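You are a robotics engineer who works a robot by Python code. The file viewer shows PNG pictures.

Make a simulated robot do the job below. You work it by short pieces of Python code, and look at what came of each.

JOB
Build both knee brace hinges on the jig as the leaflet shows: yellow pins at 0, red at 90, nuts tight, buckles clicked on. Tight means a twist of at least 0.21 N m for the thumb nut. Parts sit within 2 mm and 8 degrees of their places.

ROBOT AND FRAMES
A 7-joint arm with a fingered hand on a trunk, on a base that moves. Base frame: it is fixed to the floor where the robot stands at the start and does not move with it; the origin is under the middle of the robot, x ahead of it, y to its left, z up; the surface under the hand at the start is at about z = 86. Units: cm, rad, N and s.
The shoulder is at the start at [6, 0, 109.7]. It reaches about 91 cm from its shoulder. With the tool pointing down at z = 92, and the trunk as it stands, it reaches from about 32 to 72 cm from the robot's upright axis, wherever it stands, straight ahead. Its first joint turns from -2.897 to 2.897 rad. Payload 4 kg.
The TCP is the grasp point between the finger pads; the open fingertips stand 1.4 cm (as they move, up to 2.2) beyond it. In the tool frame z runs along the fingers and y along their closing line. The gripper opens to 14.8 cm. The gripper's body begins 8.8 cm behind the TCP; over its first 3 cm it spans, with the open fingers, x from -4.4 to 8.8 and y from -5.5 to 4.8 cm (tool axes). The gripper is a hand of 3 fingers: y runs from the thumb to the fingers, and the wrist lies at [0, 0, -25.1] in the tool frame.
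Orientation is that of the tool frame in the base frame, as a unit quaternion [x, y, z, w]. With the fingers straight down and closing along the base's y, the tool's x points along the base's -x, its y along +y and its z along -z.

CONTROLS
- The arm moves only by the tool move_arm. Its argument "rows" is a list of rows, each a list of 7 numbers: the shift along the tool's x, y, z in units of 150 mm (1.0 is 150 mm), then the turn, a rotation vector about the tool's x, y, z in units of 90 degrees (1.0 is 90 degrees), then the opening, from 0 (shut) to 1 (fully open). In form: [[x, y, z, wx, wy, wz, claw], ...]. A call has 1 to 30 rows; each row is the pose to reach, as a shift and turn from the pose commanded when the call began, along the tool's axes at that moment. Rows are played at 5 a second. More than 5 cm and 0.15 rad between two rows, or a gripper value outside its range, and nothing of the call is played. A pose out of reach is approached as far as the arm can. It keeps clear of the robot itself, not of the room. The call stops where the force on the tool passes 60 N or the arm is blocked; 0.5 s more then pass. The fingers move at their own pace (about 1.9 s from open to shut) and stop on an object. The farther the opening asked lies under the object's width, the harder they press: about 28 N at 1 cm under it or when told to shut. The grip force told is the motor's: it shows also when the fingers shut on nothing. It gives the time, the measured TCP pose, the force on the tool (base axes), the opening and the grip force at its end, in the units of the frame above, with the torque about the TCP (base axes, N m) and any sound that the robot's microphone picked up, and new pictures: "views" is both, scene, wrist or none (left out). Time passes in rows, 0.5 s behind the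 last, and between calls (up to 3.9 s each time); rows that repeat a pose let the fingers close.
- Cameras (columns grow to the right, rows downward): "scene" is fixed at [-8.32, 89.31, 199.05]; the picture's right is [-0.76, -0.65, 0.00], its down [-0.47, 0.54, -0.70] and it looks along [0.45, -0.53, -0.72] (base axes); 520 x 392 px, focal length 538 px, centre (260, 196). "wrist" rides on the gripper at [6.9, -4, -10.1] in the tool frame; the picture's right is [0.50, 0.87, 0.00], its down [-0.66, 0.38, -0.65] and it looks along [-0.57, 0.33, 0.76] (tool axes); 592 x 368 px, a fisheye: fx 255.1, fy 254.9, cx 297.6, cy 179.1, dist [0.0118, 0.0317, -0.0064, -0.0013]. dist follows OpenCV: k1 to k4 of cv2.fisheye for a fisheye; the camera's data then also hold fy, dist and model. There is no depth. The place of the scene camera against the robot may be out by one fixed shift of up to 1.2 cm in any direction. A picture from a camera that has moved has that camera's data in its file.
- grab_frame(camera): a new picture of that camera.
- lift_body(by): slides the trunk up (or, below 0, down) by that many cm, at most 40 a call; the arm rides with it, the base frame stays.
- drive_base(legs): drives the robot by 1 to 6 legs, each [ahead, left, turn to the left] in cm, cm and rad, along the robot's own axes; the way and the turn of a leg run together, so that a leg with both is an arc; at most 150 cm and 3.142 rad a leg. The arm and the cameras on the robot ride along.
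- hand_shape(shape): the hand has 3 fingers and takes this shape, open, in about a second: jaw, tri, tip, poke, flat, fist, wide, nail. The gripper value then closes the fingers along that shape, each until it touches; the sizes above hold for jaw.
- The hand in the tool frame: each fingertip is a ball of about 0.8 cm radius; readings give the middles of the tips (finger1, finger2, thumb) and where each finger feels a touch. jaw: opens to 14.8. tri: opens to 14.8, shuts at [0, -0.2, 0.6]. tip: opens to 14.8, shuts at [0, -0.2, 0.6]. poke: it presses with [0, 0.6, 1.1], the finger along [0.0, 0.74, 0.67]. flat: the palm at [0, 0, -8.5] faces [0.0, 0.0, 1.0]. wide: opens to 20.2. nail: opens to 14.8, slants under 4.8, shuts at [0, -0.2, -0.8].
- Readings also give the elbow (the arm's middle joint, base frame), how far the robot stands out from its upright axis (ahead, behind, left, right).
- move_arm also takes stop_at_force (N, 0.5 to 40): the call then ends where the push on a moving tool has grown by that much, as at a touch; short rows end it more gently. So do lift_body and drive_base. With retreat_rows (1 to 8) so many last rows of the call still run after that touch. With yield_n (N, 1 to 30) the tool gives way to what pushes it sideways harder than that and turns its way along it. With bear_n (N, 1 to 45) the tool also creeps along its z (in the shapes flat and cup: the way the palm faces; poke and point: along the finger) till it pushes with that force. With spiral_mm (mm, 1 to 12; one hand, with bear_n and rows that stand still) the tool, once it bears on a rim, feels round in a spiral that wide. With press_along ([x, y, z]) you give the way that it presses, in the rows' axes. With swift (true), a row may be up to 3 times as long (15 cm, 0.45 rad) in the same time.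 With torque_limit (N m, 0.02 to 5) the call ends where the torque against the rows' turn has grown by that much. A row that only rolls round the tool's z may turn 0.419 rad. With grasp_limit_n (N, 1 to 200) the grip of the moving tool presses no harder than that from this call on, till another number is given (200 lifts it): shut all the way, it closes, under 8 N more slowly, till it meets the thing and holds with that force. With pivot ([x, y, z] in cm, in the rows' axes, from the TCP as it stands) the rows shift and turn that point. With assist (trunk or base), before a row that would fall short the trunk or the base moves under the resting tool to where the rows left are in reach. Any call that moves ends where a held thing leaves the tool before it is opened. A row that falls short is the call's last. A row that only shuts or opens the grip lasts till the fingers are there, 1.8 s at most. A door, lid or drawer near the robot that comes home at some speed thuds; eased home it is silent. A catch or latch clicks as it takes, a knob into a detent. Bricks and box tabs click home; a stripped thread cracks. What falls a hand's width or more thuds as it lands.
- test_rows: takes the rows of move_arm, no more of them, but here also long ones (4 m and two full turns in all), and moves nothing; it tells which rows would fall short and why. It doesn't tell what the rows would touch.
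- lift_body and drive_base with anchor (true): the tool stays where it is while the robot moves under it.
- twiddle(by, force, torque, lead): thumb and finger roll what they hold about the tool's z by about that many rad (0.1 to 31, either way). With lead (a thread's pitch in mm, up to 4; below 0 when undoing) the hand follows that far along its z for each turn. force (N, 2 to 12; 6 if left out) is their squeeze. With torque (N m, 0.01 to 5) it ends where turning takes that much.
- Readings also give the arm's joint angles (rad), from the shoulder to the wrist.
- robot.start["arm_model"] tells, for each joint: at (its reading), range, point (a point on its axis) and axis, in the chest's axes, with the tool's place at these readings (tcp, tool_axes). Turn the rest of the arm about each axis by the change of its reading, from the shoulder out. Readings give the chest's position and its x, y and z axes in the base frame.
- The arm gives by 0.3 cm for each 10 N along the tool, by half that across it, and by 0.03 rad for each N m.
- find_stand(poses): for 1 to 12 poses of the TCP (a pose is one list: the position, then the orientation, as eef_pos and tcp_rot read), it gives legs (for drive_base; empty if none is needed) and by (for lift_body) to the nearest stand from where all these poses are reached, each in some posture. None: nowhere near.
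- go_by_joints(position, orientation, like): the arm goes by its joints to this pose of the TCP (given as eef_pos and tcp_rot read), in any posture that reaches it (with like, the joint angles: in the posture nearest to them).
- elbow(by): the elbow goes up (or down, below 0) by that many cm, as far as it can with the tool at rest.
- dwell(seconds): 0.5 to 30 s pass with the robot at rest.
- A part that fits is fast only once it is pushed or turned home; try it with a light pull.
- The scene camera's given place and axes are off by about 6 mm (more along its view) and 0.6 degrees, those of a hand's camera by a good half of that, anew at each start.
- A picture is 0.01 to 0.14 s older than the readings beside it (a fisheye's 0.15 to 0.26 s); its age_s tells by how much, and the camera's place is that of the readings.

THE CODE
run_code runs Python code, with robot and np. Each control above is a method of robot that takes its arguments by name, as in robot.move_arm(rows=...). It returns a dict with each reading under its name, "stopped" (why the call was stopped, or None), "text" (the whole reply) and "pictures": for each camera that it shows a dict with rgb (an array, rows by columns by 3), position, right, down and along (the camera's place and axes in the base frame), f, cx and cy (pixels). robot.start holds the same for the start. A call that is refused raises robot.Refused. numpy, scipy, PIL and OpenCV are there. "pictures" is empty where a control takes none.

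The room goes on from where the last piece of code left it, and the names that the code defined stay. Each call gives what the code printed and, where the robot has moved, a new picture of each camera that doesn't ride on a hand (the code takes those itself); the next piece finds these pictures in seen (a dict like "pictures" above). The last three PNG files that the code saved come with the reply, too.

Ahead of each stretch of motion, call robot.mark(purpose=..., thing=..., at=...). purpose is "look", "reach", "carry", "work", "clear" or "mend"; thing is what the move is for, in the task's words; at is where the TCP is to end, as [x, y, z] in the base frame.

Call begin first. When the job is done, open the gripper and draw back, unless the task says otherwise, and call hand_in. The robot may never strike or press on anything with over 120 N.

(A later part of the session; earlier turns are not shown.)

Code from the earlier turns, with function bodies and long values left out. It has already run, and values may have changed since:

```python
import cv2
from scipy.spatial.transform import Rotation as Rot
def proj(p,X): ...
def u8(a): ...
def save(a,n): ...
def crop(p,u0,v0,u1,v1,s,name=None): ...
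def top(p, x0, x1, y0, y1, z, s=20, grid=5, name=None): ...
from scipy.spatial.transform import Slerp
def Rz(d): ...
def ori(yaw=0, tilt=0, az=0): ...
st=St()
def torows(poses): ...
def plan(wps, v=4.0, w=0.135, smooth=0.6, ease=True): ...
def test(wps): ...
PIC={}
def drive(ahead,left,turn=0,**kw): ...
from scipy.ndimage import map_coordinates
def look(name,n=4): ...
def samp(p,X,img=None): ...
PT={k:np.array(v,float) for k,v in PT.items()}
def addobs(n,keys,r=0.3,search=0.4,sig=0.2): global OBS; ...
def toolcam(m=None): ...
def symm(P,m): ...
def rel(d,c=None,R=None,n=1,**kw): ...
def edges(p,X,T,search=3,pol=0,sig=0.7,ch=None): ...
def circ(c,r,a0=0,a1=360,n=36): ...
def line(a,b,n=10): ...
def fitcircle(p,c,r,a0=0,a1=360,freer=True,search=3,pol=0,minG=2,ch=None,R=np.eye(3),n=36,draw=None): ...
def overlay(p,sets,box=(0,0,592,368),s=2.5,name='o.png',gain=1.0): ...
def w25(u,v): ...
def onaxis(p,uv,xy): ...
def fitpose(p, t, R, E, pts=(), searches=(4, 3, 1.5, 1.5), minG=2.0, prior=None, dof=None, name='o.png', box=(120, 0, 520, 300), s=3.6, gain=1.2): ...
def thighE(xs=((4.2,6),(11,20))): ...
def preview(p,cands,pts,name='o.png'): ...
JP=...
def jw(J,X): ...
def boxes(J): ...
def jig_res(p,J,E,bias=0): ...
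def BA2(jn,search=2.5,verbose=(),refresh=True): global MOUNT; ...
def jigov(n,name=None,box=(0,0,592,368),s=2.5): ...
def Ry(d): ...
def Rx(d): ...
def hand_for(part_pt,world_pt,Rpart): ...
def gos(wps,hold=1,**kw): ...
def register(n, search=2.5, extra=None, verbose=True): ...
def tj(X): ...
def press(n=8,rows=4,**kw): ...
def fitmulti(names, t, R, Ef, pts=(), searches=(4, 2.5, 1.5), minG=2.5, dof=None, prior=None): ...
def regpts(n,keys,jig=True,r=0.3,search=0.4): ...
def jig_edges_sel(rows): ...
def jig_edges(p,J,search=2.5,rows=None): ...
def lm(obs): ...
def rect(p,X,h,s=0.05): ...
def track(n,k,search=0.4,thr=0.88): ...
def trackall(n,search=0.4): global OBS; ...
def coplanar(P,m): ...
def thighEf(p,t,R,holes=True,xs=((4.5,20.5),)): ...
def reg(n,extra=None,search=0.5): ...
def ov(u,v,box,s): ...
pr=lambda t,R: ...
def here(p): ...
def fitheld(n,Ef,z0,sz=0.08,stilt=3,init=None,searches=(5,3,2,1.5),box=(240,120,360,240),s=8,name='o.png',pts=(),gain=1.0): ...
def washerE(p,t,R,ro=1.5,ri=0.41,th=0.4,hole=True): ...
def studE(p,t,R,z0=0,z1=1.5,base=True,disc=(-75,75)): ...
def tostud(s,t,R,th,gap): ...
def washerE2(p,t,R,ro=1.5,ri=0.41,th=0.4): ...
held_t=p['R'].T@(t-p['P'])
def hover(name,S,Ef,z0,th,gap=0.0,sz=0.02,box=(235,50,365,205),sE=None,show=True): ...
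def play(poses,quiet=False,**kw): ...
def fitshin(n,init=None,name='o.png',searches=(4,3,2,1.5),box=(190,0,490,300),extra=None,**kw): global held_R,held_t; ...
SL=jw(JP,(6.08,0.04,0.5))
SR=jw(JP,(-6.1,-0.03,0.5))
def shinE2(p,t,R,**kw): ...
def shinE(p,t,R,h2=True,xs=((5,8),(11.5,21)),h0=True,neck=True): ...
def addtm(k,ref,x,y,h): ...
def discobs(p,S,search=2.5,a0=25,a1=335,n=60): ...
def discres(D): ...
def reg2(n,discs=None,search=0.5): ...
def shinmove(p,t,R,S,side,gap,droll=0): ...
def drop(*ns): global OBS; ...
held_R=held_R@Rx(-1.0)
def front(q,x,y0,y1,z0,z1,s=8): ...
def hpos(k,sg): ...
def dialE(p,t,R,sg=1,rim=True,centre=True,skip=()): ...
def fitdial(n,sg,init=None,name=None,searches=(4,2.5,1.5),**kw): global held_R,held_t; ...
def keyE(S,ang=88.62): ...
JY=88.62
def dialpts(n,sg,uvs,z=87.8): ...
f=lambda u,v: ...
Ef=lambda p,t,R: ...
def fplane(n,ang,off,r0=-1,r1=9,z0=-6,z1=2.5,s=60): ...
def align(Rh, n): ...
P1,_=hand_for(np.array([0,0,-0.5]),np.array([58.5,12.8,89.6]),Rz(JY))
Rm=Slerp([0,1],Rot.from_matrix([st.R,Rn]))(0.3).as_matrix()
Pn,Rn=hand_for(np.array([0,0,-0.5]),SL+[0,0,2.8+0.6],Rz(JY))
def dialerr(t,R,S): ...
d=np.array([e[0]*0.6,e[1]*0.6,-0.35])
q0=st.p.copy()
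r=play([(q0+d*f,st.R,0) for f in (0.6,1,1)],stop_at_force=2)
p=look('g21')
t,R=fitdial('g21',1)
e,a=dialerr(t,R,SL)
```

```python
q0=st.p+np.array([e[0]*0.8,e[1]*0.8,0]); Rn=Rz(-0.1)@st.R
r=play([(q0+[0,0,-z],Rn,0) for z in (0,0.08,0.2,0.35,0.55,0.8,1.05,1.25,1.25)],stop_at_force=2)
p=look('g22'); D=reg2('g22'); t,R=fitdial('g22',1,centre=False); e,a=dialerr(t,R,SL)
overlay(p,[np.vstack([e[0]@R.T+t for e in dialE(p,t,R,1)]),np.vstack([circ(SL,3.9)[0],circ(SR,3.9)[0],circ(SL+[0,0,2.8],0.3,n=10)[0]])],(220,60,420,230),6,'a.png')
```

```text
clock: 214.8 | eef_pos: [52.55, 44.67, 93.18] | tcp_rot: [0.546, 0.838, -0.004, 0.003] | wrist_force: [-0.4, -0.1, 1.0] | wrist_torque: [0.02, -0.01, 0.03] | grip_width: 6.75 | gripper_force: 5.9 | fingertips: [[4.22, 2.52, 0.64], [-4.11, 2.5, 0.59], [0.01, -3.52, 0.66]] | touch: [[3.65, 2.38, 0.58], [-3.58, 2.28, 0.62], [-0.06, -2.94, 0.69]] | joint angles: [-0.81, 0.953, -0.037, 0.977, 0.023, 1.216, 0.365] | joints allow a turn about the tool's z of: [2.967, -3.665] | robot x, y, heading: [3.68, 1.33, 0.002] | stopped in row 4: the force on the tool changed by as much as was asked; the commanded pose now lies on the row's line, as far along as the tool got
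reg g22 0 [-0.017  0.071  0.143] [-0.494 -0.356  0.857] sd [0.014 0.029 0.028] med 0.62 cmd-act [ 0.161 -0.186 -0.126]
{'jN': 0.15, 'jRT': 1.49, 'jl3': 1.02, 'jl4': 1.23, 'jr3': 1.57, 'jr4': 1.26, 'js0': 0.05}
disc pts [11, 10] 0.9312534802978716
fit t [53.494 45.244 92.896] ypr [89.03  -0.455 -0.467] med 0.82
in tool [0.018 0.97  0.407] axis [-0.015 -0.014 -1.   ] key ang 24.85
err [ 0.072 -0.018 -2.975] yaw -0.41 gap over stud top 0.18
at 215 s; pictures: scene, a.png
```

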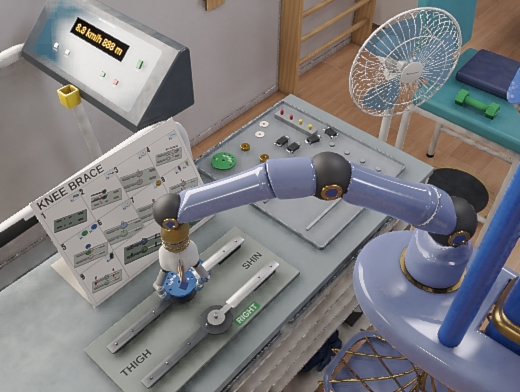

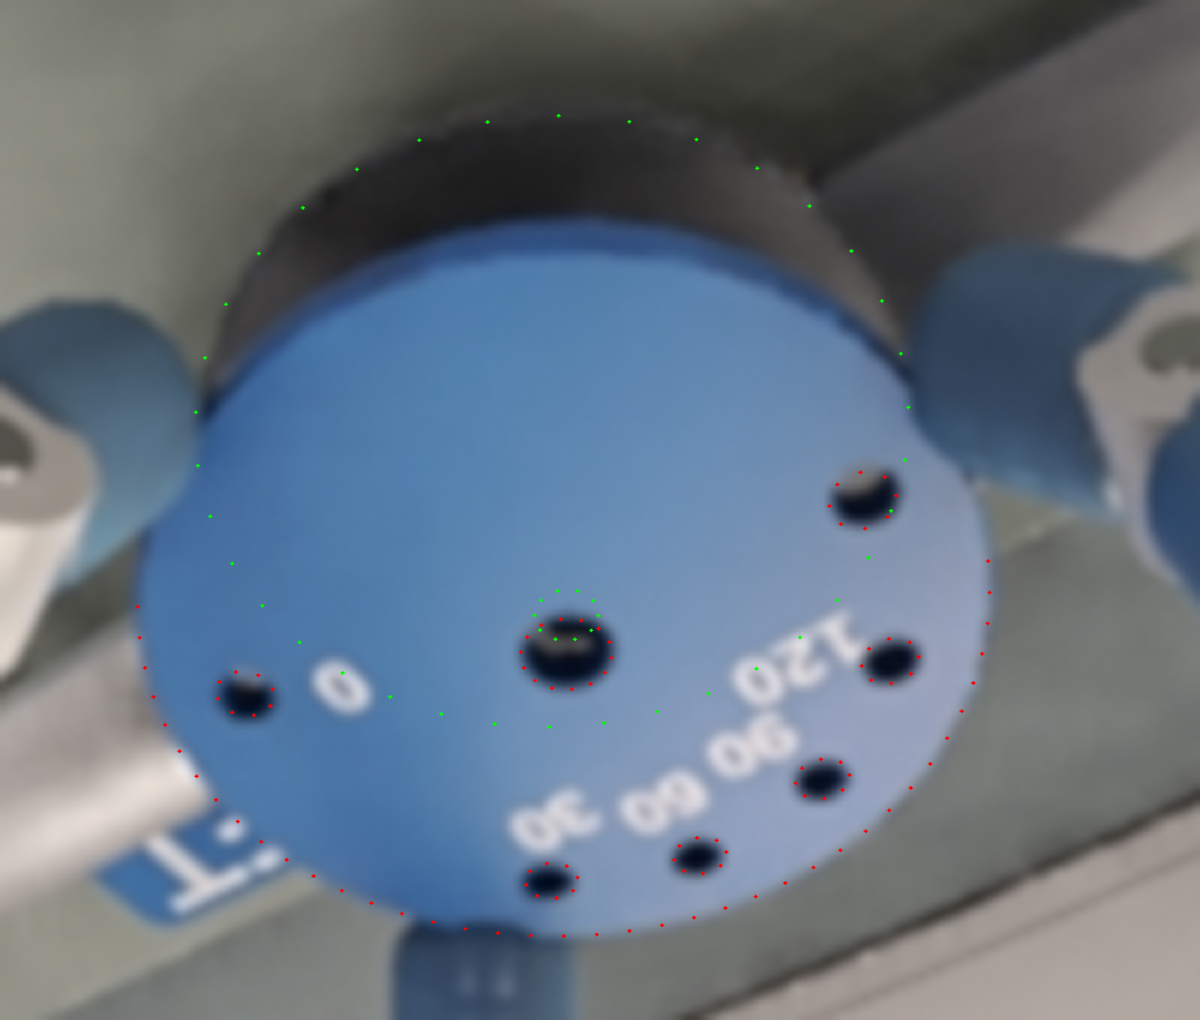

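```python
for n in('g19','g18','g11'):
    q=PIC[n]; tt,RR=fitmulti([n],q['P']+q['R']@(held_t if n!='g11' else np.array([0.075,0.114,0.119])),q['R']@held_R@(np.eye(3) if n!='g11' else Rz(16)),lambda p,t,R:dialE(p,t,R,1),searches=(3,2,1.5))
    c=RR.T@(q['position']-tt); a=np.degrees(np.arctan2(c[1],c[0]))
    zs=np.arange(-1.2,0.61,0.1); prof=[]
    for z in zs:
        X=circ((0,0,z),3.875,a-15,a+15,10)[0]@RR.T+tt; uv=proj(q,X)
        prof.append([map_coordinates(q['rgb'][...,i].astype(float),[uv[:,1],uv[:,0]],order=1).mean() for i in(0,2)])
    print(n); print(np.c_[zs,np.array(prof)].round(1).T)
ims=[]
for n in('g20','g21','g22'):
    q=PIC[n]; ims.append(cv2.resize(u8(q['rgb'])[154:184,299:329],(450,450),interpolation=cv2.INTER_CUBIC))
save(np.hstack(ims),'a.png')
```

```text
fit t [58.378 12.899 90.163] ypr [88.947 -0.238 -0.038] med 0.63
g19
[[ -1.2  -1.1  -1.   -0.9  -0.8  -0.7  -0.6  -0.5  -0.4  -0.3  -0.2  -0.1   0.    0.1   0.2   0.3   0.4   0.5   0.6]
 [ 73.6  73.3  72.8  71.7  69.3  65.3  59.7  53.3  48.4  46.   46.9  51.5  59.5  68.5  73.9  75.5  75.7  75.9  76.2]
 [ 76.   76.   76.3  78.2  82.5  89.5  98.4 106.9 113.3 117.7 121.9 128.7 139.2 151.1 158.9 161.8 162.1 162.1 162.1]]
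fit t [61.607 13.123 88.17 ] ypr [155.193   7.168  16.214] med 0.62
g18
[[ -1.2  -1.1  -1.   -0.9  -0.8  -0.7  -0.6  -0.5  -0.4  -0.3  -0.2  -0.1   0.    0.1   0.2   0.3   0.4   0.5   0.6]
 [ 72.8  70.9  68.5  66.4  64.7  63.5  60.9  57.5  55.6  57.4  63.6  71.2  76.2  78.3  78.9  79.1  79.4  79.9  80.2]
 [ 75.7  75.3  77.4  84.   95.9 112.5 127.8 138.1 144.7 150.3 157.6 165.8 171.7 174.8 176.3 176.9 177.1 177.2 177.6]]
fit t [69.068  3.951 89.925] ypr [170.936  -0.043  -0.185] med 0.53
g11
[[ -1.2  -1.1  -1.   -0.9  -0.8  -0.7  -0.6  -0.5  -0.4  -0.3  -0.2  -0.1   0.    0.1   0.2   0.3   0.4   0.5   0.6]
 [100.6  99.4  97.9  95.4  91.2  83.9  74.3  65.2  58.9  56.3  57.6  62.   68.4  75.2  79.8  81.7  82.2  82.   82.1]
 [107.2 106.9 107.7 110.5 115.3 120.9 126.4 131.1 135.3 139.2 143.8 149.5 155.9 161.7 165.2 166.2 166.2 165.7 165.6]]
at 215 s; pictures: a.png
```

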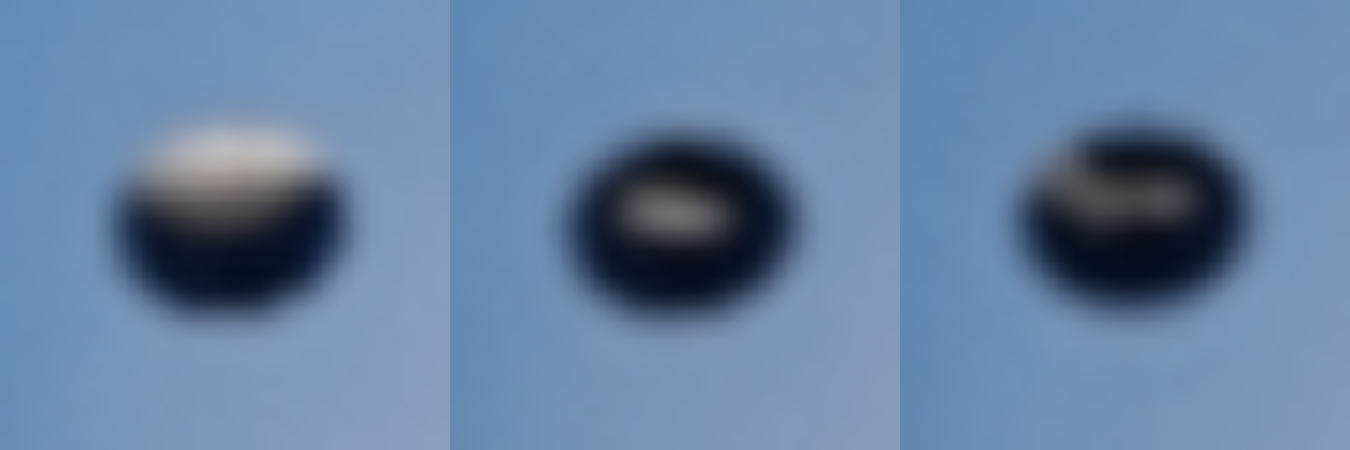

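```python
DT=0.66
q0=st.p.copy(); print(q0)
rows=[(q0+np.array([x,y,0]),st.R,0) for x,y in [(0.03,0.01),(0.06,0.02),(0.09,0.03),(0.11,0.03),(0.11,0.03),(0.11,0.03)]]
r=play(rows,bear_n=2); print(r['text'][-300:])
p=look('g23'); D=reg2('g23'); t,R=fitdial('g23',1,centre=False); e,a=dialerr(t,R,SL)
overlay(p,[np.vstack([e[0]@R.T+t for e in dialE(p,t,R,1,centre=False)]),np.vstack([circ(SL,3.9)[0],circ(SR,3.9)[0]])],(220,60,420,230),6,'a.png')
```

```text
[52.775 44.654 93.18 ]
clock: 216.2 | eef_pos: [52.77, 44.71, 93.15] | tcp_rot: [0.546, 0.838, -0.004, 0.003] | wrist_force: [0.1, 0.5, -1.0] | mean force: [-0.57, 1.81, 0.03] | wrist_torque: [-0.03, -0.04, 0.0] | grip_width: 6.75 | gripper_force: 6.2 | fingertips: [[4.22, 2.52, 0.64], [-4.11, 2.5, 0.59], [0.01, -3.52, 0.66]] | touch: [[3.62, 2.34, 0.6], [-3.6, 2.26, 0.64], [-0.04, -2.92, 0.52]] | joint angles: [-0.808, 0.96, -0.037, 0.972, 0.023, 1.218, 0.363] | joints allow a turn about the tool's z of: [2.967, -3.665] | robot x, y, heading: [3.68, 1.33, 0.002]
joints allow a turn about the tool's z of: [2.967, -3.665]
trunk travel left (down, up): [-53.3, 5.7]
robot x, y, heading: [3.68, 1.33, 0.002]
stands out: [56.0, 32.5, 51.1, 29.4]
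chest position: [3.73, 1.5, 109.71]
chest axes: [[1.0, 0.0006, -0.0001], [-0.0006, 1.0, -0.0003], [0.0001, 0.0003, 1.0]]
reg g23 0 [-0.021  0.013  0.116] [-0.231  0.247 -0.154] sd [0.014 0.035 0.03 ] med 0.47 cmd-act [-0.002 -0.024  0.017]
{'jN': 0.1, 'jRT': 0.74, 'jl3': 0.78, 'jl4': 0.74, 'jr3': 0.65, 'jr4': 0.47, 'js0': 0.13}
disc pts [11, 9] 0.9641052406559101
fit t [53.635 45.17  92.689] ypr [89.014 -0.183 -0.547] med 0.65
in tool [0.055 0.967 0.439] axis [-0.01  -0.015 -1.   ] key ang 24.85
err [-0.069  0.058 -2.769] yaw -0.39 gap over stud top -0.03
at 216 s; pictures: scene, a.png
```

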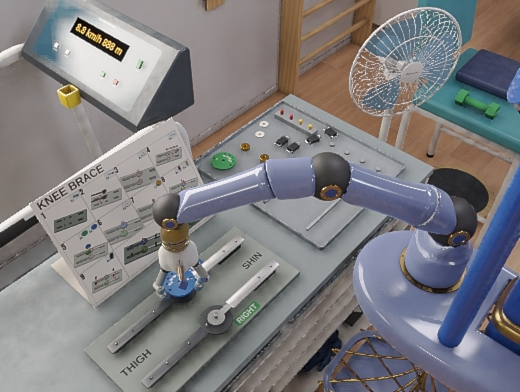

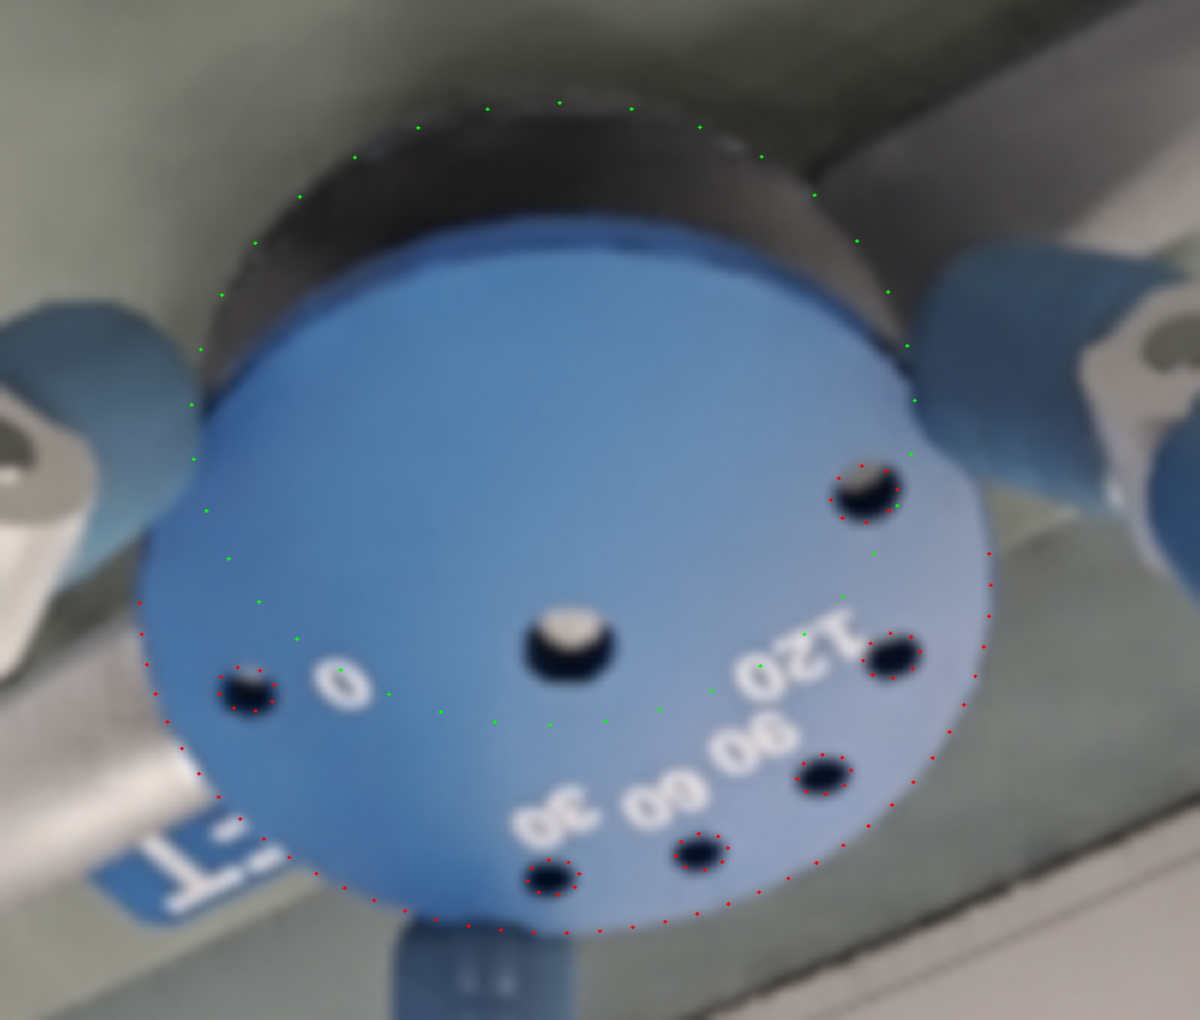

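```python
c=t.copy(); dR=Rz(-0.3)
q0=st.p+(c+dR@(p['P']-c)-p['P'])+[-0.02,0.04,0]; Rn=dR@st.R
r=play([(q0+[0,0,-z],Rn,0) for z in (0.1,0.3,0.55,0.8,1.0,1.2,1.4,1.55,1.7,1.8,1.8)],stop_at_force=3)
p=look('g24'); D=reg2('g24'); t,R=fitdial('g24',1,centre=False); e,a=dialerr(t,R,SL); print(tj(t))
overlay(p,[np.vstack([e[0]@R.T+t for e in dialE(p,t,R,1,centre=False)]),np.vstack([circ(SL,3.9)[0],circ(SR,3.9)[0]])],(220,60,420,230),6,'a.png')
```

```text
clock: 217.8 | eef_pos: [52.75, 44.81, 92.46] | tcp_rot: [0.546, 0.838, -0.004, 0.003] | wrist_force: [-1.1, -0.5, 2.5] | wrist_torque: [-0.02, 0.03, 0.02] | grip_width: 6.76 | gripper_force: 5.8 | fingertips: [[4.09, 2.46, 0.6], [-4.11, 2.5, 0.59], [0.01, -3.52, 0.66]] | touch: [[3.57, 2.32, 0.55], [-3.57, 2.33, 0.53], [-0.04, -2.99, 0.59]] | joint angles: [-0.808, 0.969, -0.035, 0.977, 0.021, 1.204, 0.365] | joints allow a turn about the tool's z of: [2.967, -3.665] | robot x, y, heading: [3.68, 1.33, 0.002] | stopped in row 6: the force on the tool changed by as much as was asked; the commanded pose now lies on the row's line, as far along as the tool got
reg g24 0 [-0.055  0.017  0.029] [-0.233 -0.414  0.615] sd [0.014 0.033 0.026] med 0.41 cmd-act [ 0.006 -0.073  0.029]
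{'jN': 0.05, 'jHI': 0.11, 'jRT': 1.39, 'jl3': 1.1, 'jl4': 1.07, 'jr3': 1.18, 'jr4': 0.95, 'js0': 0.06, 'js1': 0.07}
disc pts [10, 9] 0.7273121148289243
fit t [53.623 45.223 92.009] ypr [88.596 -0.307 -0.288] med 0.79
in tool [0.01  0.968 0.419] axis [-0.014 -0.011 -1.   ] key ang 25.24
err [-0.055  0.004 -2.088] yaw 0.02 gap over stud top -0.71
[6.133 0.035 3.088]
at 218 s; pictures: scene, a.png
```

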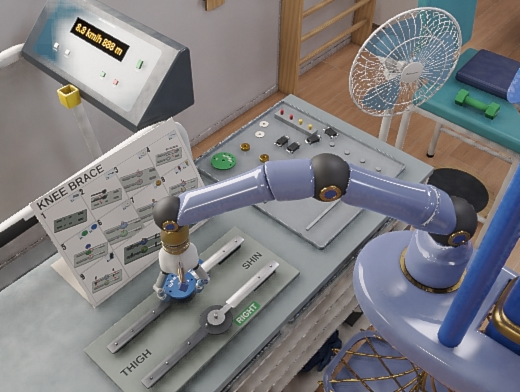

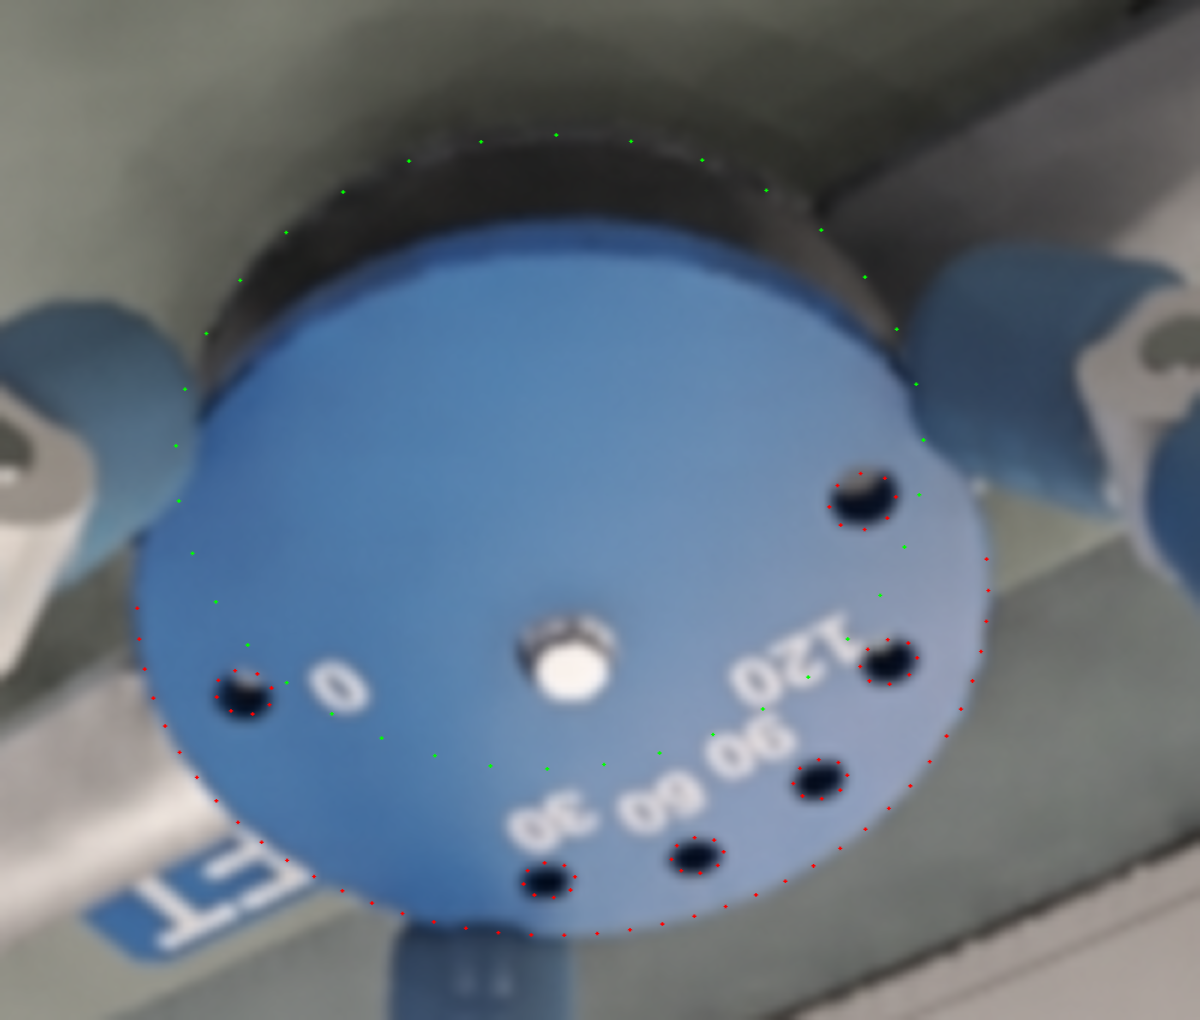

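```python
q0=st.p+[-0.06,-0.02,0]
r=play([(q0+[0,0,-z],st.R,0) for z in (0,0.1,0.25,0.4,0.55,0.7,0.85,1.0,1.1,1.1)],stop_at_force=3)
p=look('g25'); D=reg2('g25'); t,R=fitdial('g25',1,centre=False); e,a=dialerr(t,R,SL); print(tj(t))
overlay(p,[np.vstack([e[0]@R.T+t for e in dialE(p,t,R,1,centre=False)]),np.vstack([circ(SL,3.9)[0],circ(SR,3.9)[0]])],(220,60,420,230),6,'a.png')
```

```text
clock: 220.0 | eef_pos: [52.69, 44.72, 91.28] | tcp_rot: [0.545, 0.839, -0.004, 0.003] | wrist_force: [-0.3, 1.5, 1.4] | wrist_torque: [0.02, 0.01, 0.01] | grip_width: 6.76 | gripper_force: 6.5 | fingertips: [[4.19, 2.49, 0.6], [-4.11, 2.5, 0.59], [0.01, -3.52, 0.66]] | touch: [[3.57, 2.33, 0.61], [-3.58, 2.31, 0.61], [0.0, -3.02, 0.6]] | joint angles: [-0.808, 0.977, -0.035, 0.993, 0.023, 1.18, 0.365] | joints allow a turn about the tool's z of: [2.967, -3.665] | robot x, y, heading: [3.68, 1.33, 0.002]
reg g25 0 [-0.039  0.03   0.103] [-0.459 -2.254  0.553] sd [0.022 0.031 0.027] med 0.56 cmd-act [ 0.042 -0.054 -0.018]
{'jN': 0.14, 'jHI': 0.13, 'jl2': 1.02, 'jl3': 0.88, 'jl4': 0.89, 'jr3': 1.29, 'jr4': 1.15, 'js0': 0.14, 'js1': 0.12, 'js2': 0.05}
disc pts [4, 11] 0.9692232807970574
fit t [53.536 45.196 90.986] ypr [88.701  0.005  0.528] med 1.02
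in tool [0.016 0.98  0.388] axis [-0.015  0.006 -1.   ] key ang 25.21
err [ 0.039  0.033 -1.066] yaw -0.08 gap over stud top -1.73
[6.046 0.006 2.066]
at 220 s; pictures: scene, a.png
```

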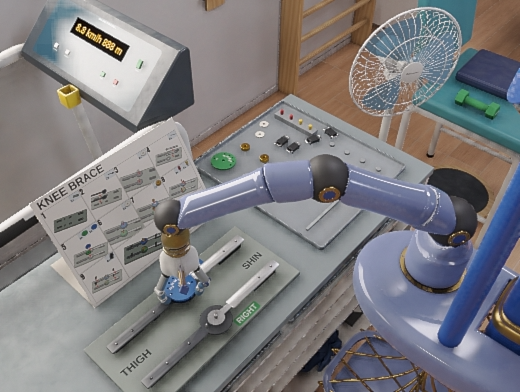

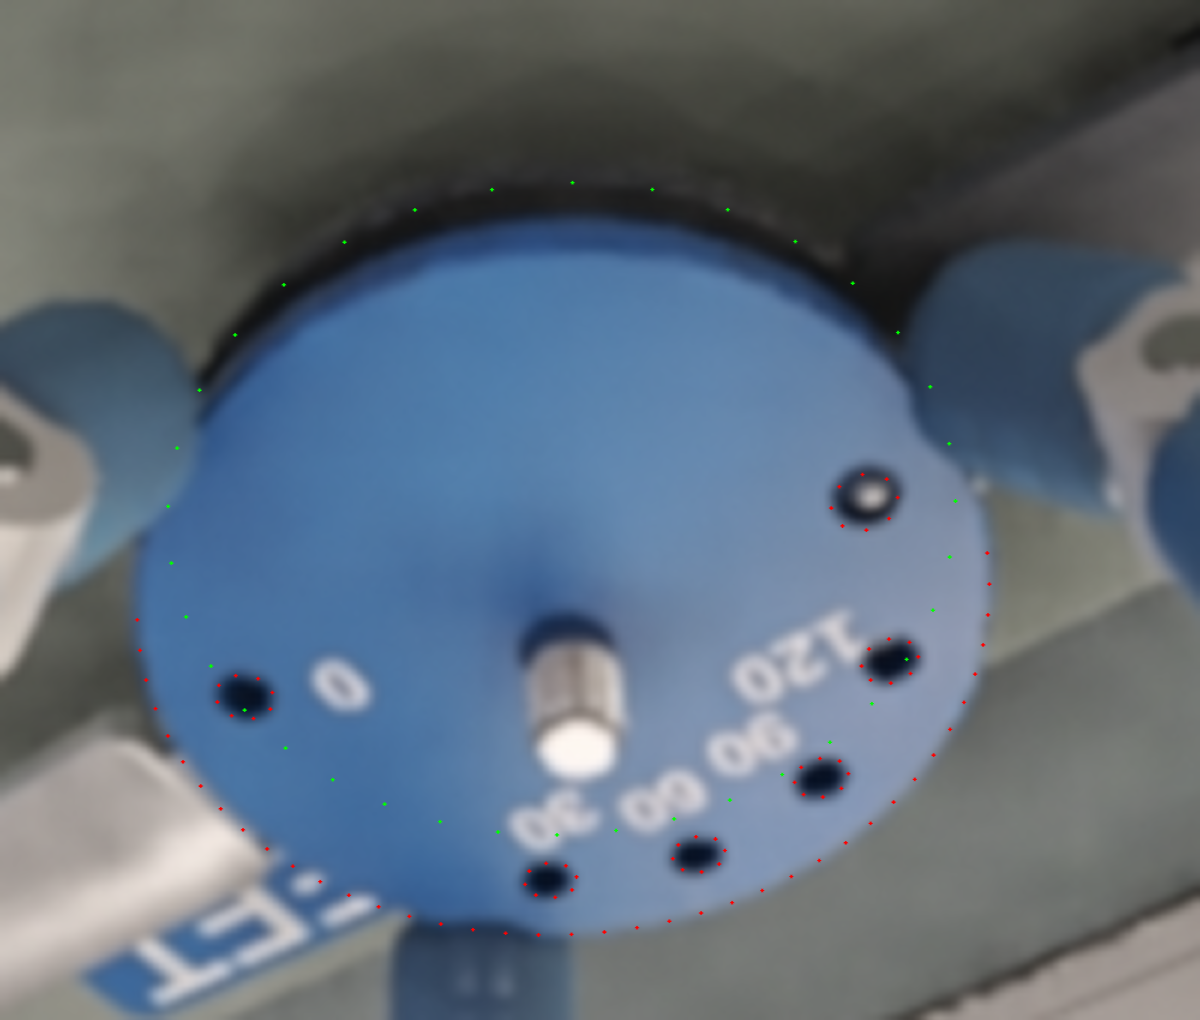

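```python
robot.mark(purpose='clear',thing='blue dial',at=[54,38,98])
r=play([(st.p,st.R,0.6)]*3)
q0=st.p.copy()
r=gos([(q0+[0,0,3],None,0.62,1.5),(np.array([54,36,98.]),ori(-75),0.62)],hold=1)
p=look('g26'); reg2('g26')
t,R=fitmulti(['g26'],jw(JP,(6.08,0.04,2.05)),Rz(JY),lambda p,t,R:dialE(p,t,R,1,centre=False),searches=(3,2,1.5)); print(tj(t))
crop(p,0,0,592,368,2.2,'a.png')
q=PIC['W0']; top(q,15,40,-25,25,26,s=22,grid=2,name='b.png');
```

```text
clock: 221.6 | eef_pos: [52.65, 44.7, 91.23] | tcp_rot: [0.546, 0.838, -0.004, 0.004] | wrist_force: [0.8, 0.6, 0.1] | mean force: [-0.19, 0.02, 0.64] | wrist_torque: [-0.02, 0.0, -0.01] | grip_width: 8.96 | gripper_force: 0.1 | fingertips: [[4.57, 2.56, 0.59], [-4.6, 2.64, 0.64], [0.02, -5.15, 0.62]] | joint angles: [-0.808, 0.979, -0.035, 0.991, 0.021, 1.178, 0.367] | joints allow a turn about the tool's z of: [2.967, -3.665] | robot x, y, heading: [3.68, 1.33, 0.002]
clock: 223.3 | eef_pos: [54.11, 35.91, 97.99] | tcp_rot: [0.609, 0.793, -0.001, -0.001] | wrist_force: [0.3, 0.6, -0.4] | wrist_torque: [-0.03, 0.01, -0.02] | grip_width: 9.14 | gripper_force: 0.1 | fingertips: [[4.74, 2.73, 0.63], [-4.7, 2.66, 0.52], [0.0, -5.4, 0.61]] | joint angles: [-0.7, 0.728, -0.066, 1.251, 0.051, 1.166, 0.37] | joints allow a turn about the tool's z of: [2.967, -3.84] | robot x, y, heading: [3.68, 1.33, 0.002]
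reg g26 0 [-0.035  0.001 -0.005] [-0.051  0.063  0.119] sd [0.025 0.015 0.052] med 0.2 cmd-act [-0.004  0.002  0.047]
{'jL': 0.21, 'jFT': 0.08, 'jEF': 0.1, 'jl0': 0.28, 'jm0': 0.07, 'jl1': 0.08, 'jm1': 0.2, 'jl2': 0.06, 'jm2': 0.25, 'jl3': 0.08, 'jm3': 0.21, 'jl4': 0.12, 'jm4': 0.2}
disc pts [] None
fit t [53.586 45.13  90.813] ypr [88.531 -1.1    0.647] med 0.91
[ 6.097 -0.059  1.893]
at 223 s; pictures: scene, a.png, b.png
```

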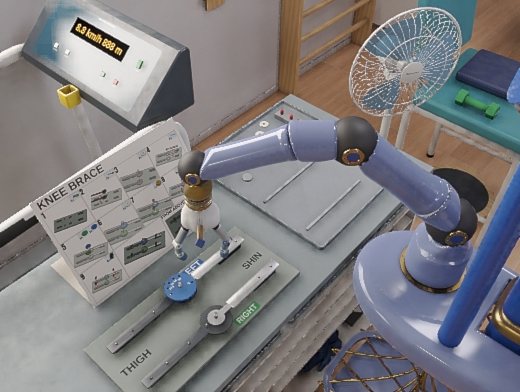

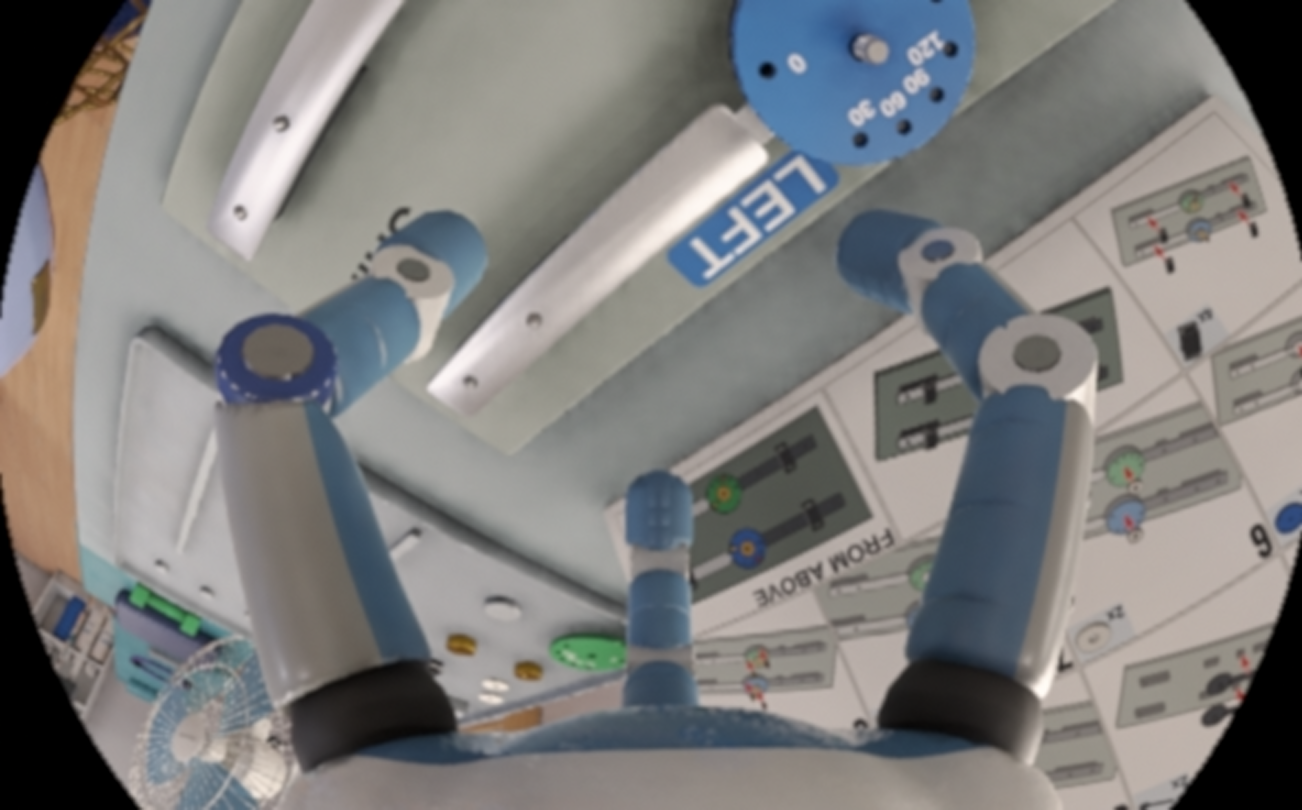

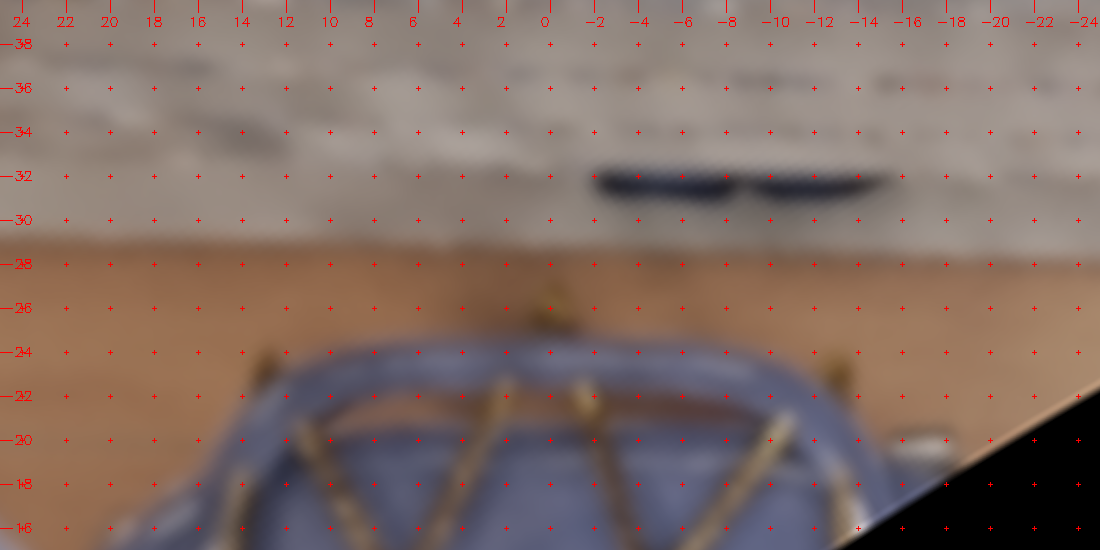

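```python
def ok(P,Rr,via=None):
    wps=([(np.array(via),Rr,None)] if via is not None else [])+[(np.array(P,float),Rr,None)]
    ps=plan(wps); idx=np.unique(np.linspace(0,len(ps)-1,min(len(ps),20)).round().astype(int))
    return 'every row is in reach' in robot.test_rows(rows=torows([ps[i] for i in idx]))['text']
for th in (0,2.5,4):
    lo,hi=74,80
    for i in range(7):
        m=(lo+hi)/2
        if ok([m,2.9,88.3],ori(-90,th,0),[66,5,95]): lo=m
        else: hi=m
    print(th,lo)
print(robot.test_rows(rows=torows([(np.array([66,5,95.]),ori(-90,2.5),0.6),(np.array([78,2.9,88.3]),ori(-90,2.5),0.6)]))['text'])
```

```text
0 76.25
2.5 77.375
4 78.078125
would fall short: row 2 (row 2: the arm is stretched; short by 1.1 cm and 0.0 rad; no clear posture reaches the last pose from here; it does with the base 10.0 cm ahead and 0.0 to the left; it does with the tool turned by [0.0, -0.262, 0.0] rad about the base axes; with assist the robot looks for a place from which the rows are in reach)
fingertips at the last pose, as now bent (base frame): [[80.7, 7.6, 87.9], [80.7, -1.8, 87.9], [72.6, 2.8, 87.6]]
at 223 s; pictures: scene
```

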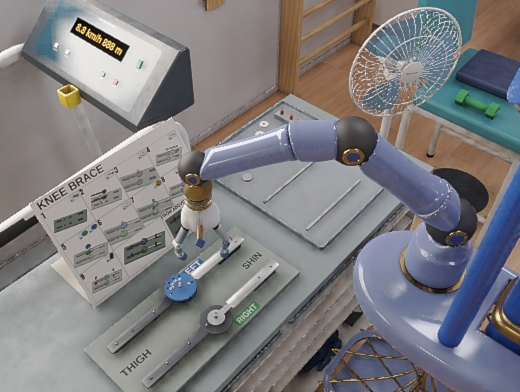

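```python
robot.mark(purpose='reach',thing='green dial',at=[77.8,2.9,88.3])
c0=st.r['clock']
r=drive(1.0,0.0); print(r['clock']-c0, r['stopped'],r['chest position'])
```

```text
clock: 224.3 | eef_pos: [55.1, 35.94, 97.98] | tcp_rot: [0.609, 0.793, -0.002, -0.001] | wrist_force: [0.0, -0.1, -0.3] | wrist_torque: [-0.01, 0.0, -0.02] | grip_width: 9.14 | gripper_force: 0.1 | fingertips: [[4.74, 2.73, 0.63], [-4.7, 2.66, 0.52], [0.0, -5.4, 0.61]] | joint angles: [-0.7, 0.73, -0.066, 1.25, 0.049, 1.168, 0.37] | robot x, y, heading: [4.97, 1.43, 0.002]
1.0 None [4.7, 1.4, 109.85]
at 224 s; pictures: scene
```

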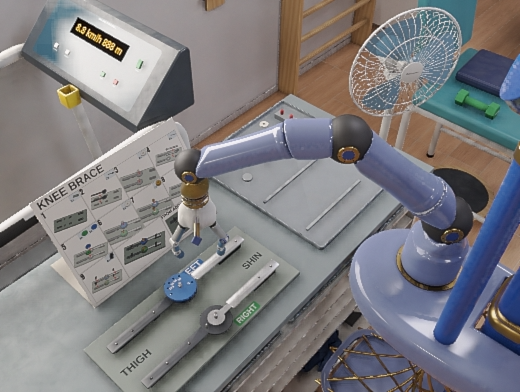

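```python
Rg=ori(-90,2.5,0)
wps=[(np.array([60,14,97.]),ori(-85),0.62),(np.array([74.5,3.8,93.5]),Rg,0.63),(np.array([77.45,2.9,90.6]),Rg,0.63,1.2)]
test(wps)
r=gos(wps,hold=2)
p=look('h1')
t,R=fitdial('h1',-1,init=(PT['g0'].copy(),Rz(178)),name='a.png',searches=(6,4,2.5,1.5))
```

```text
16 every row is in reach
fingertips at the last pose, as now bent (base frame): [[80.1, 7.6, 90.2], [80.1, -1.8, 90.1], [72.0, 2.9, 89.8]]
clock: 227.9 | eef_pos: [77.24, 2.98, 90.54] | tcp_rot: [0.707, 0.707, 0.015, 0.015] | wrist_force: [-0.7, 0.2, 0.3] | mean force: [0.16, -0.22, 0.06] | wrist_torque: [0.03, -0.02, -0.01] | grip_width: 9.26 | gripper_force: 0.1 | fingertips: [[4.74, 2.73, 0.63], [-4.7, 2.66, 0.52], [0.0, -5.4, 0.61]] | joint angles: [-0.054, 1.248, -0.138, 0.48, 0.133, 1.375, -0.01] | joints allow a turn about the tool's z of: [3.142, -3.142] | robot x, y, heading: [4.96, 1.43, 0.002]
fit t [78.916  2.986 88.004] ypr [179.167  -0.12   -0.761] med 0.67
in tool [0.088 1.519 2.671] axis [-0.014  0.044 -0.999] key ang -89.15
at 228 s; pictures: scene, a.png
```

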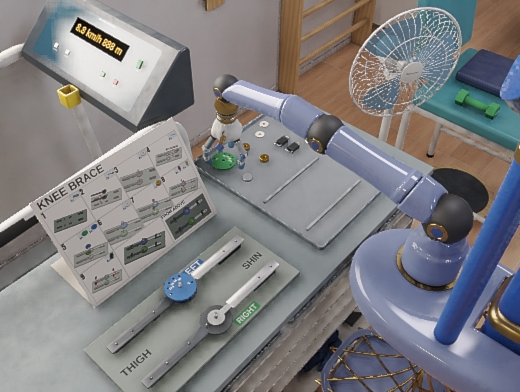

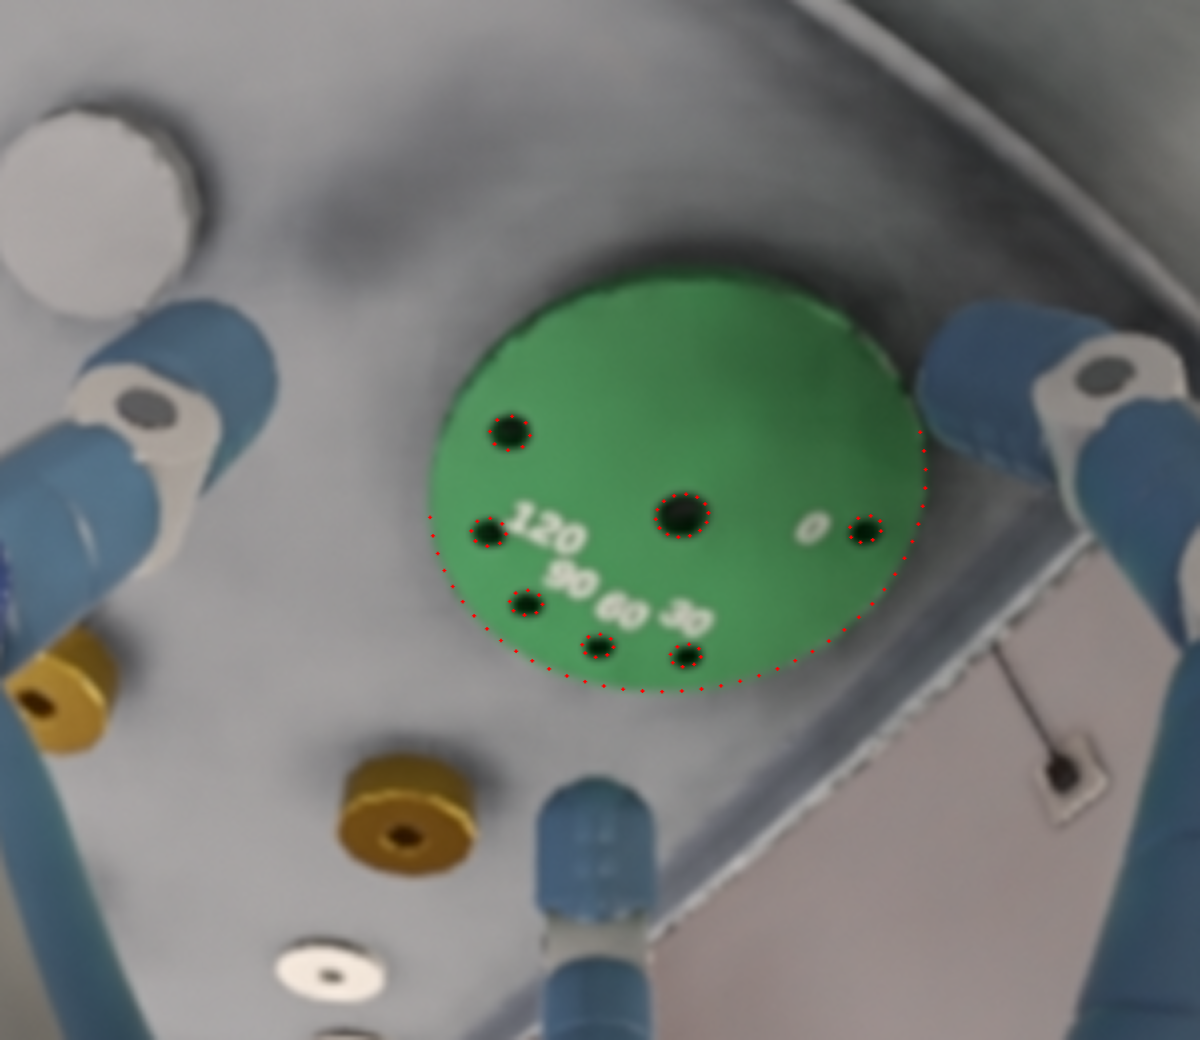

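```python
d=p['R']@(held_t-np.array([0,1.1,0.36])); q0=st.p.copy(); print(d,q0+d)
d[0]-=0.1
rows=[(q0+d*np.array([min(1,f*1.6),min(1,f*1.6),f]),st.R,0.605) for f in (0.15,0.4,0.65,0.85,0.95,1,1)]
print(robot.test_rows(rows=torows(rows))['text'])
r=play(rows,stop_at_force=3)
p=look('h2'); t,R=fitdial('h2',-1,init=(t,R),name='a.png',searches=(5,3,2,1.5))
```

```text
[ 0.515  0.087 -2.291] [77.965  2.987 88.309]
every row is in reach
fingertips at the last pose, as now bent (base frame): [[80.5, 7.7, 87.9], [80.5, -1.7, 87.9], [72.4, 3.0, 87.5]]
clock: 229.7 | eef_pos: [77.7, 3.02, 88.27] | tcp_rot: [0.707, 0.707, 0.015, 0.015] | wrist_force: [-0.1, 0.2, -1.2] | wrist_torque: [0.0, -0.03, 0.02] | grip_width: 8.91 | gripper_force: 0.0 | fingertips: [[4.6, 2.57, 0.61], [-4.51, 2.59, 0.49], [-0.02, -5.3, 0.57]] | joint angles: [-0.051, 1.323, -0.136, 0.4, 0.133, 1.381, -0.003] | joints allow a turn about the tool's z of: [3.142, -3.142] | robot x, y, heading: [4.96, 1.44, 0.002]
fit t [78.909  3.09  87.906] ypr [179.144  -0.451  -0.357] med 0.66
in tool [0.032 1.15  0.428] axis [-0.007  0.049 -0.999] key ang -89.1
at 230 s; pictures: scene, a.png
```

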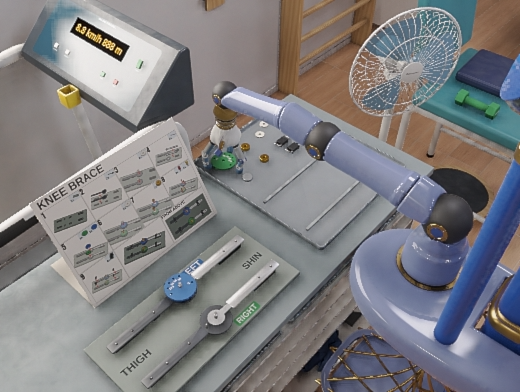

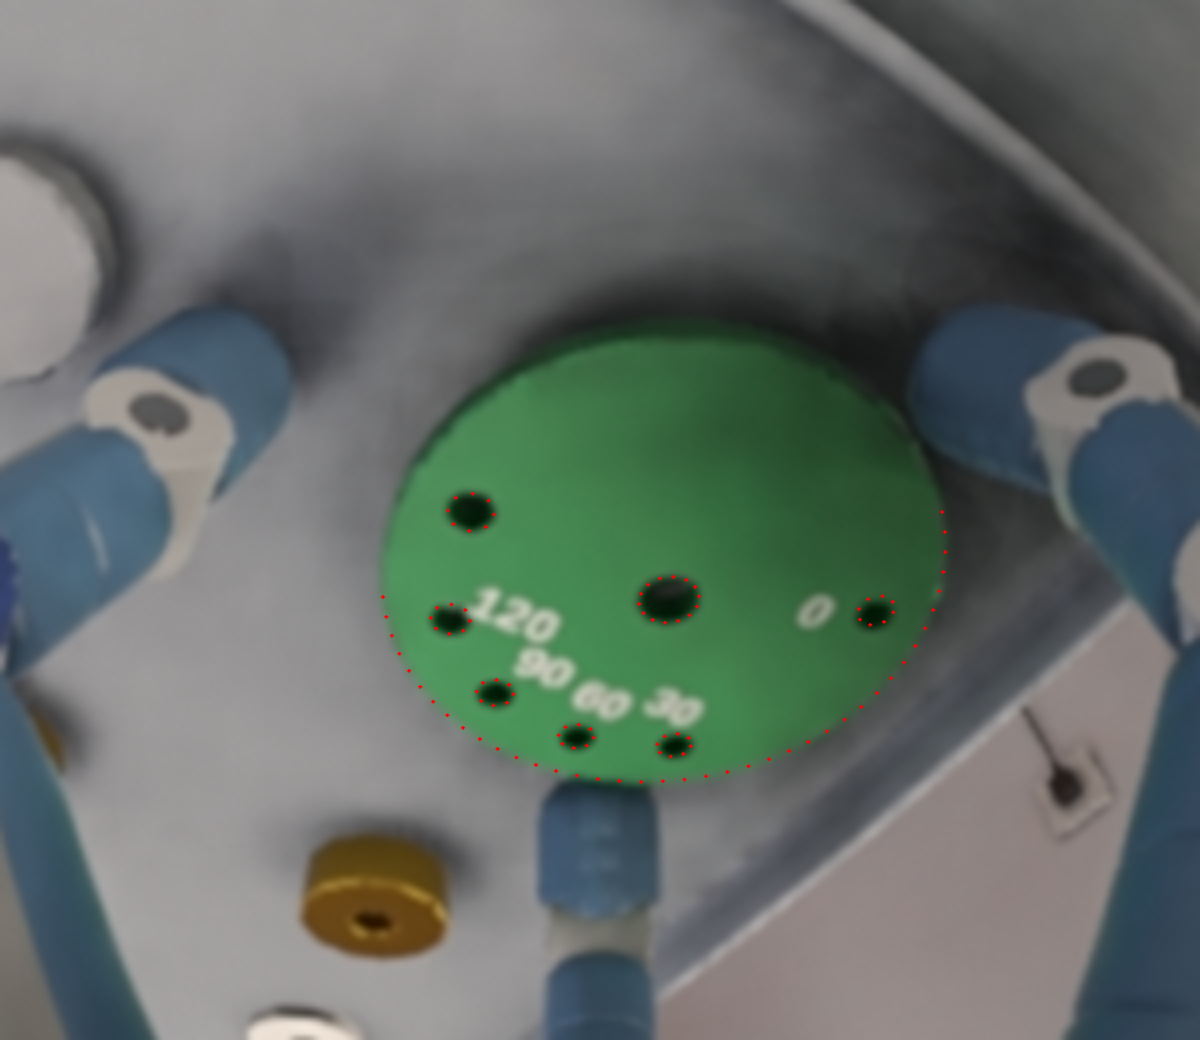

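```python
q0=st.p+[0.12,0.02,-0.08]
robot.mark(purpose='carry',thing='green dial',at=list(SR+[0,0,4]))
r=play([(q0,st.R,0.605)]+[(q0,st.R,0)]*7,grasp_limit_n=6)
p=look('h3'); t,R=fitdial('h3',-1,init=(t,R),searches=(4,3,2,1.5))
r=play([(q0+[-x,0,z],st.R,0) for x,z in ((0.03,0.2),(0.15,0.5),(0.3,0.7),(0.35,0.75),(0.35,0.75))])
p=look('h4'); t,R=fitdial('h4',-1,name='a.png')
```

```text
clock: 232.5 | eef_pos: [77.86, 3.09, 88.29] | tcp_rot: [0.707, 0.707, 0.015, 0.015] | wrist_force: [0.3, -0.2, 0.4] | mean force: [-0.06, 0.1, 0.12] | wrist_torque: [-0.03, -0.01, -0.01] | grip_width: 6.85 | gripper_force: 6.0 | fingertips: [[4.15, 2.37, 0.65], [-4.19, 2.39, 0.57], [0.0, -3.6, 0.62]] | touch: [[3.58, 2.31, 0.59], [-3.73, 2.2, 0.62], [0.06, -3.06, 0.64]] | joint angles: [-0.047, 1.347, -0.136, 0.349, 0.133, 1.405, 0.0] | joints allow a turn about the tool's z of: [2.967, -2.967] | robot x, y, heading: [4.96, 1.44, 0.002]
fit t [78.939  3.035 88.079] ypr [177.523  -0.832  -0.578] med 0.65
in tool [0.016 0.991 0.274] axis [-0.011  0.056 -0.998] key ang -87.51
clock: 233.7 | eef_pos: [77.54, 3.1, 89.01] | tcp_rot: [0.706, 0.708, 0.015, 0.015] | wrist_force: [0.5, 0.0, -0.8] | wrist_torque: [0.03, -0.01, -0.02] | grip_width: 6.84 | gripper_force: 6.2 | fingertips: [[4.15, 2.37, 0.65], [-4.19, 2.39, 0.57], [-0.02, -3.51, 0.63]] | touch: [[3.65, 2.26, 0.61], [-3.71, 2.21, 0.55], [0.07, -2.87, 0.63]] | joint angles: [-0.054, 1.29, -0.136, 0.447, 0.131, 1.367, -0.005] | joints allow a turn about the tool's z of: [3.142, -3.142] | robot x, y, heading: [4.97, 1.44, 0.002]
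fit t [78.6    3.055 88.744] ypr [177.532  -1.082  -0.511] med 0.66
in tool [0.005 1.026 0.292] axis [-0.011  0.06  -0.998] key ang -87.48
at 234 s; pictures: scene, a.png
```

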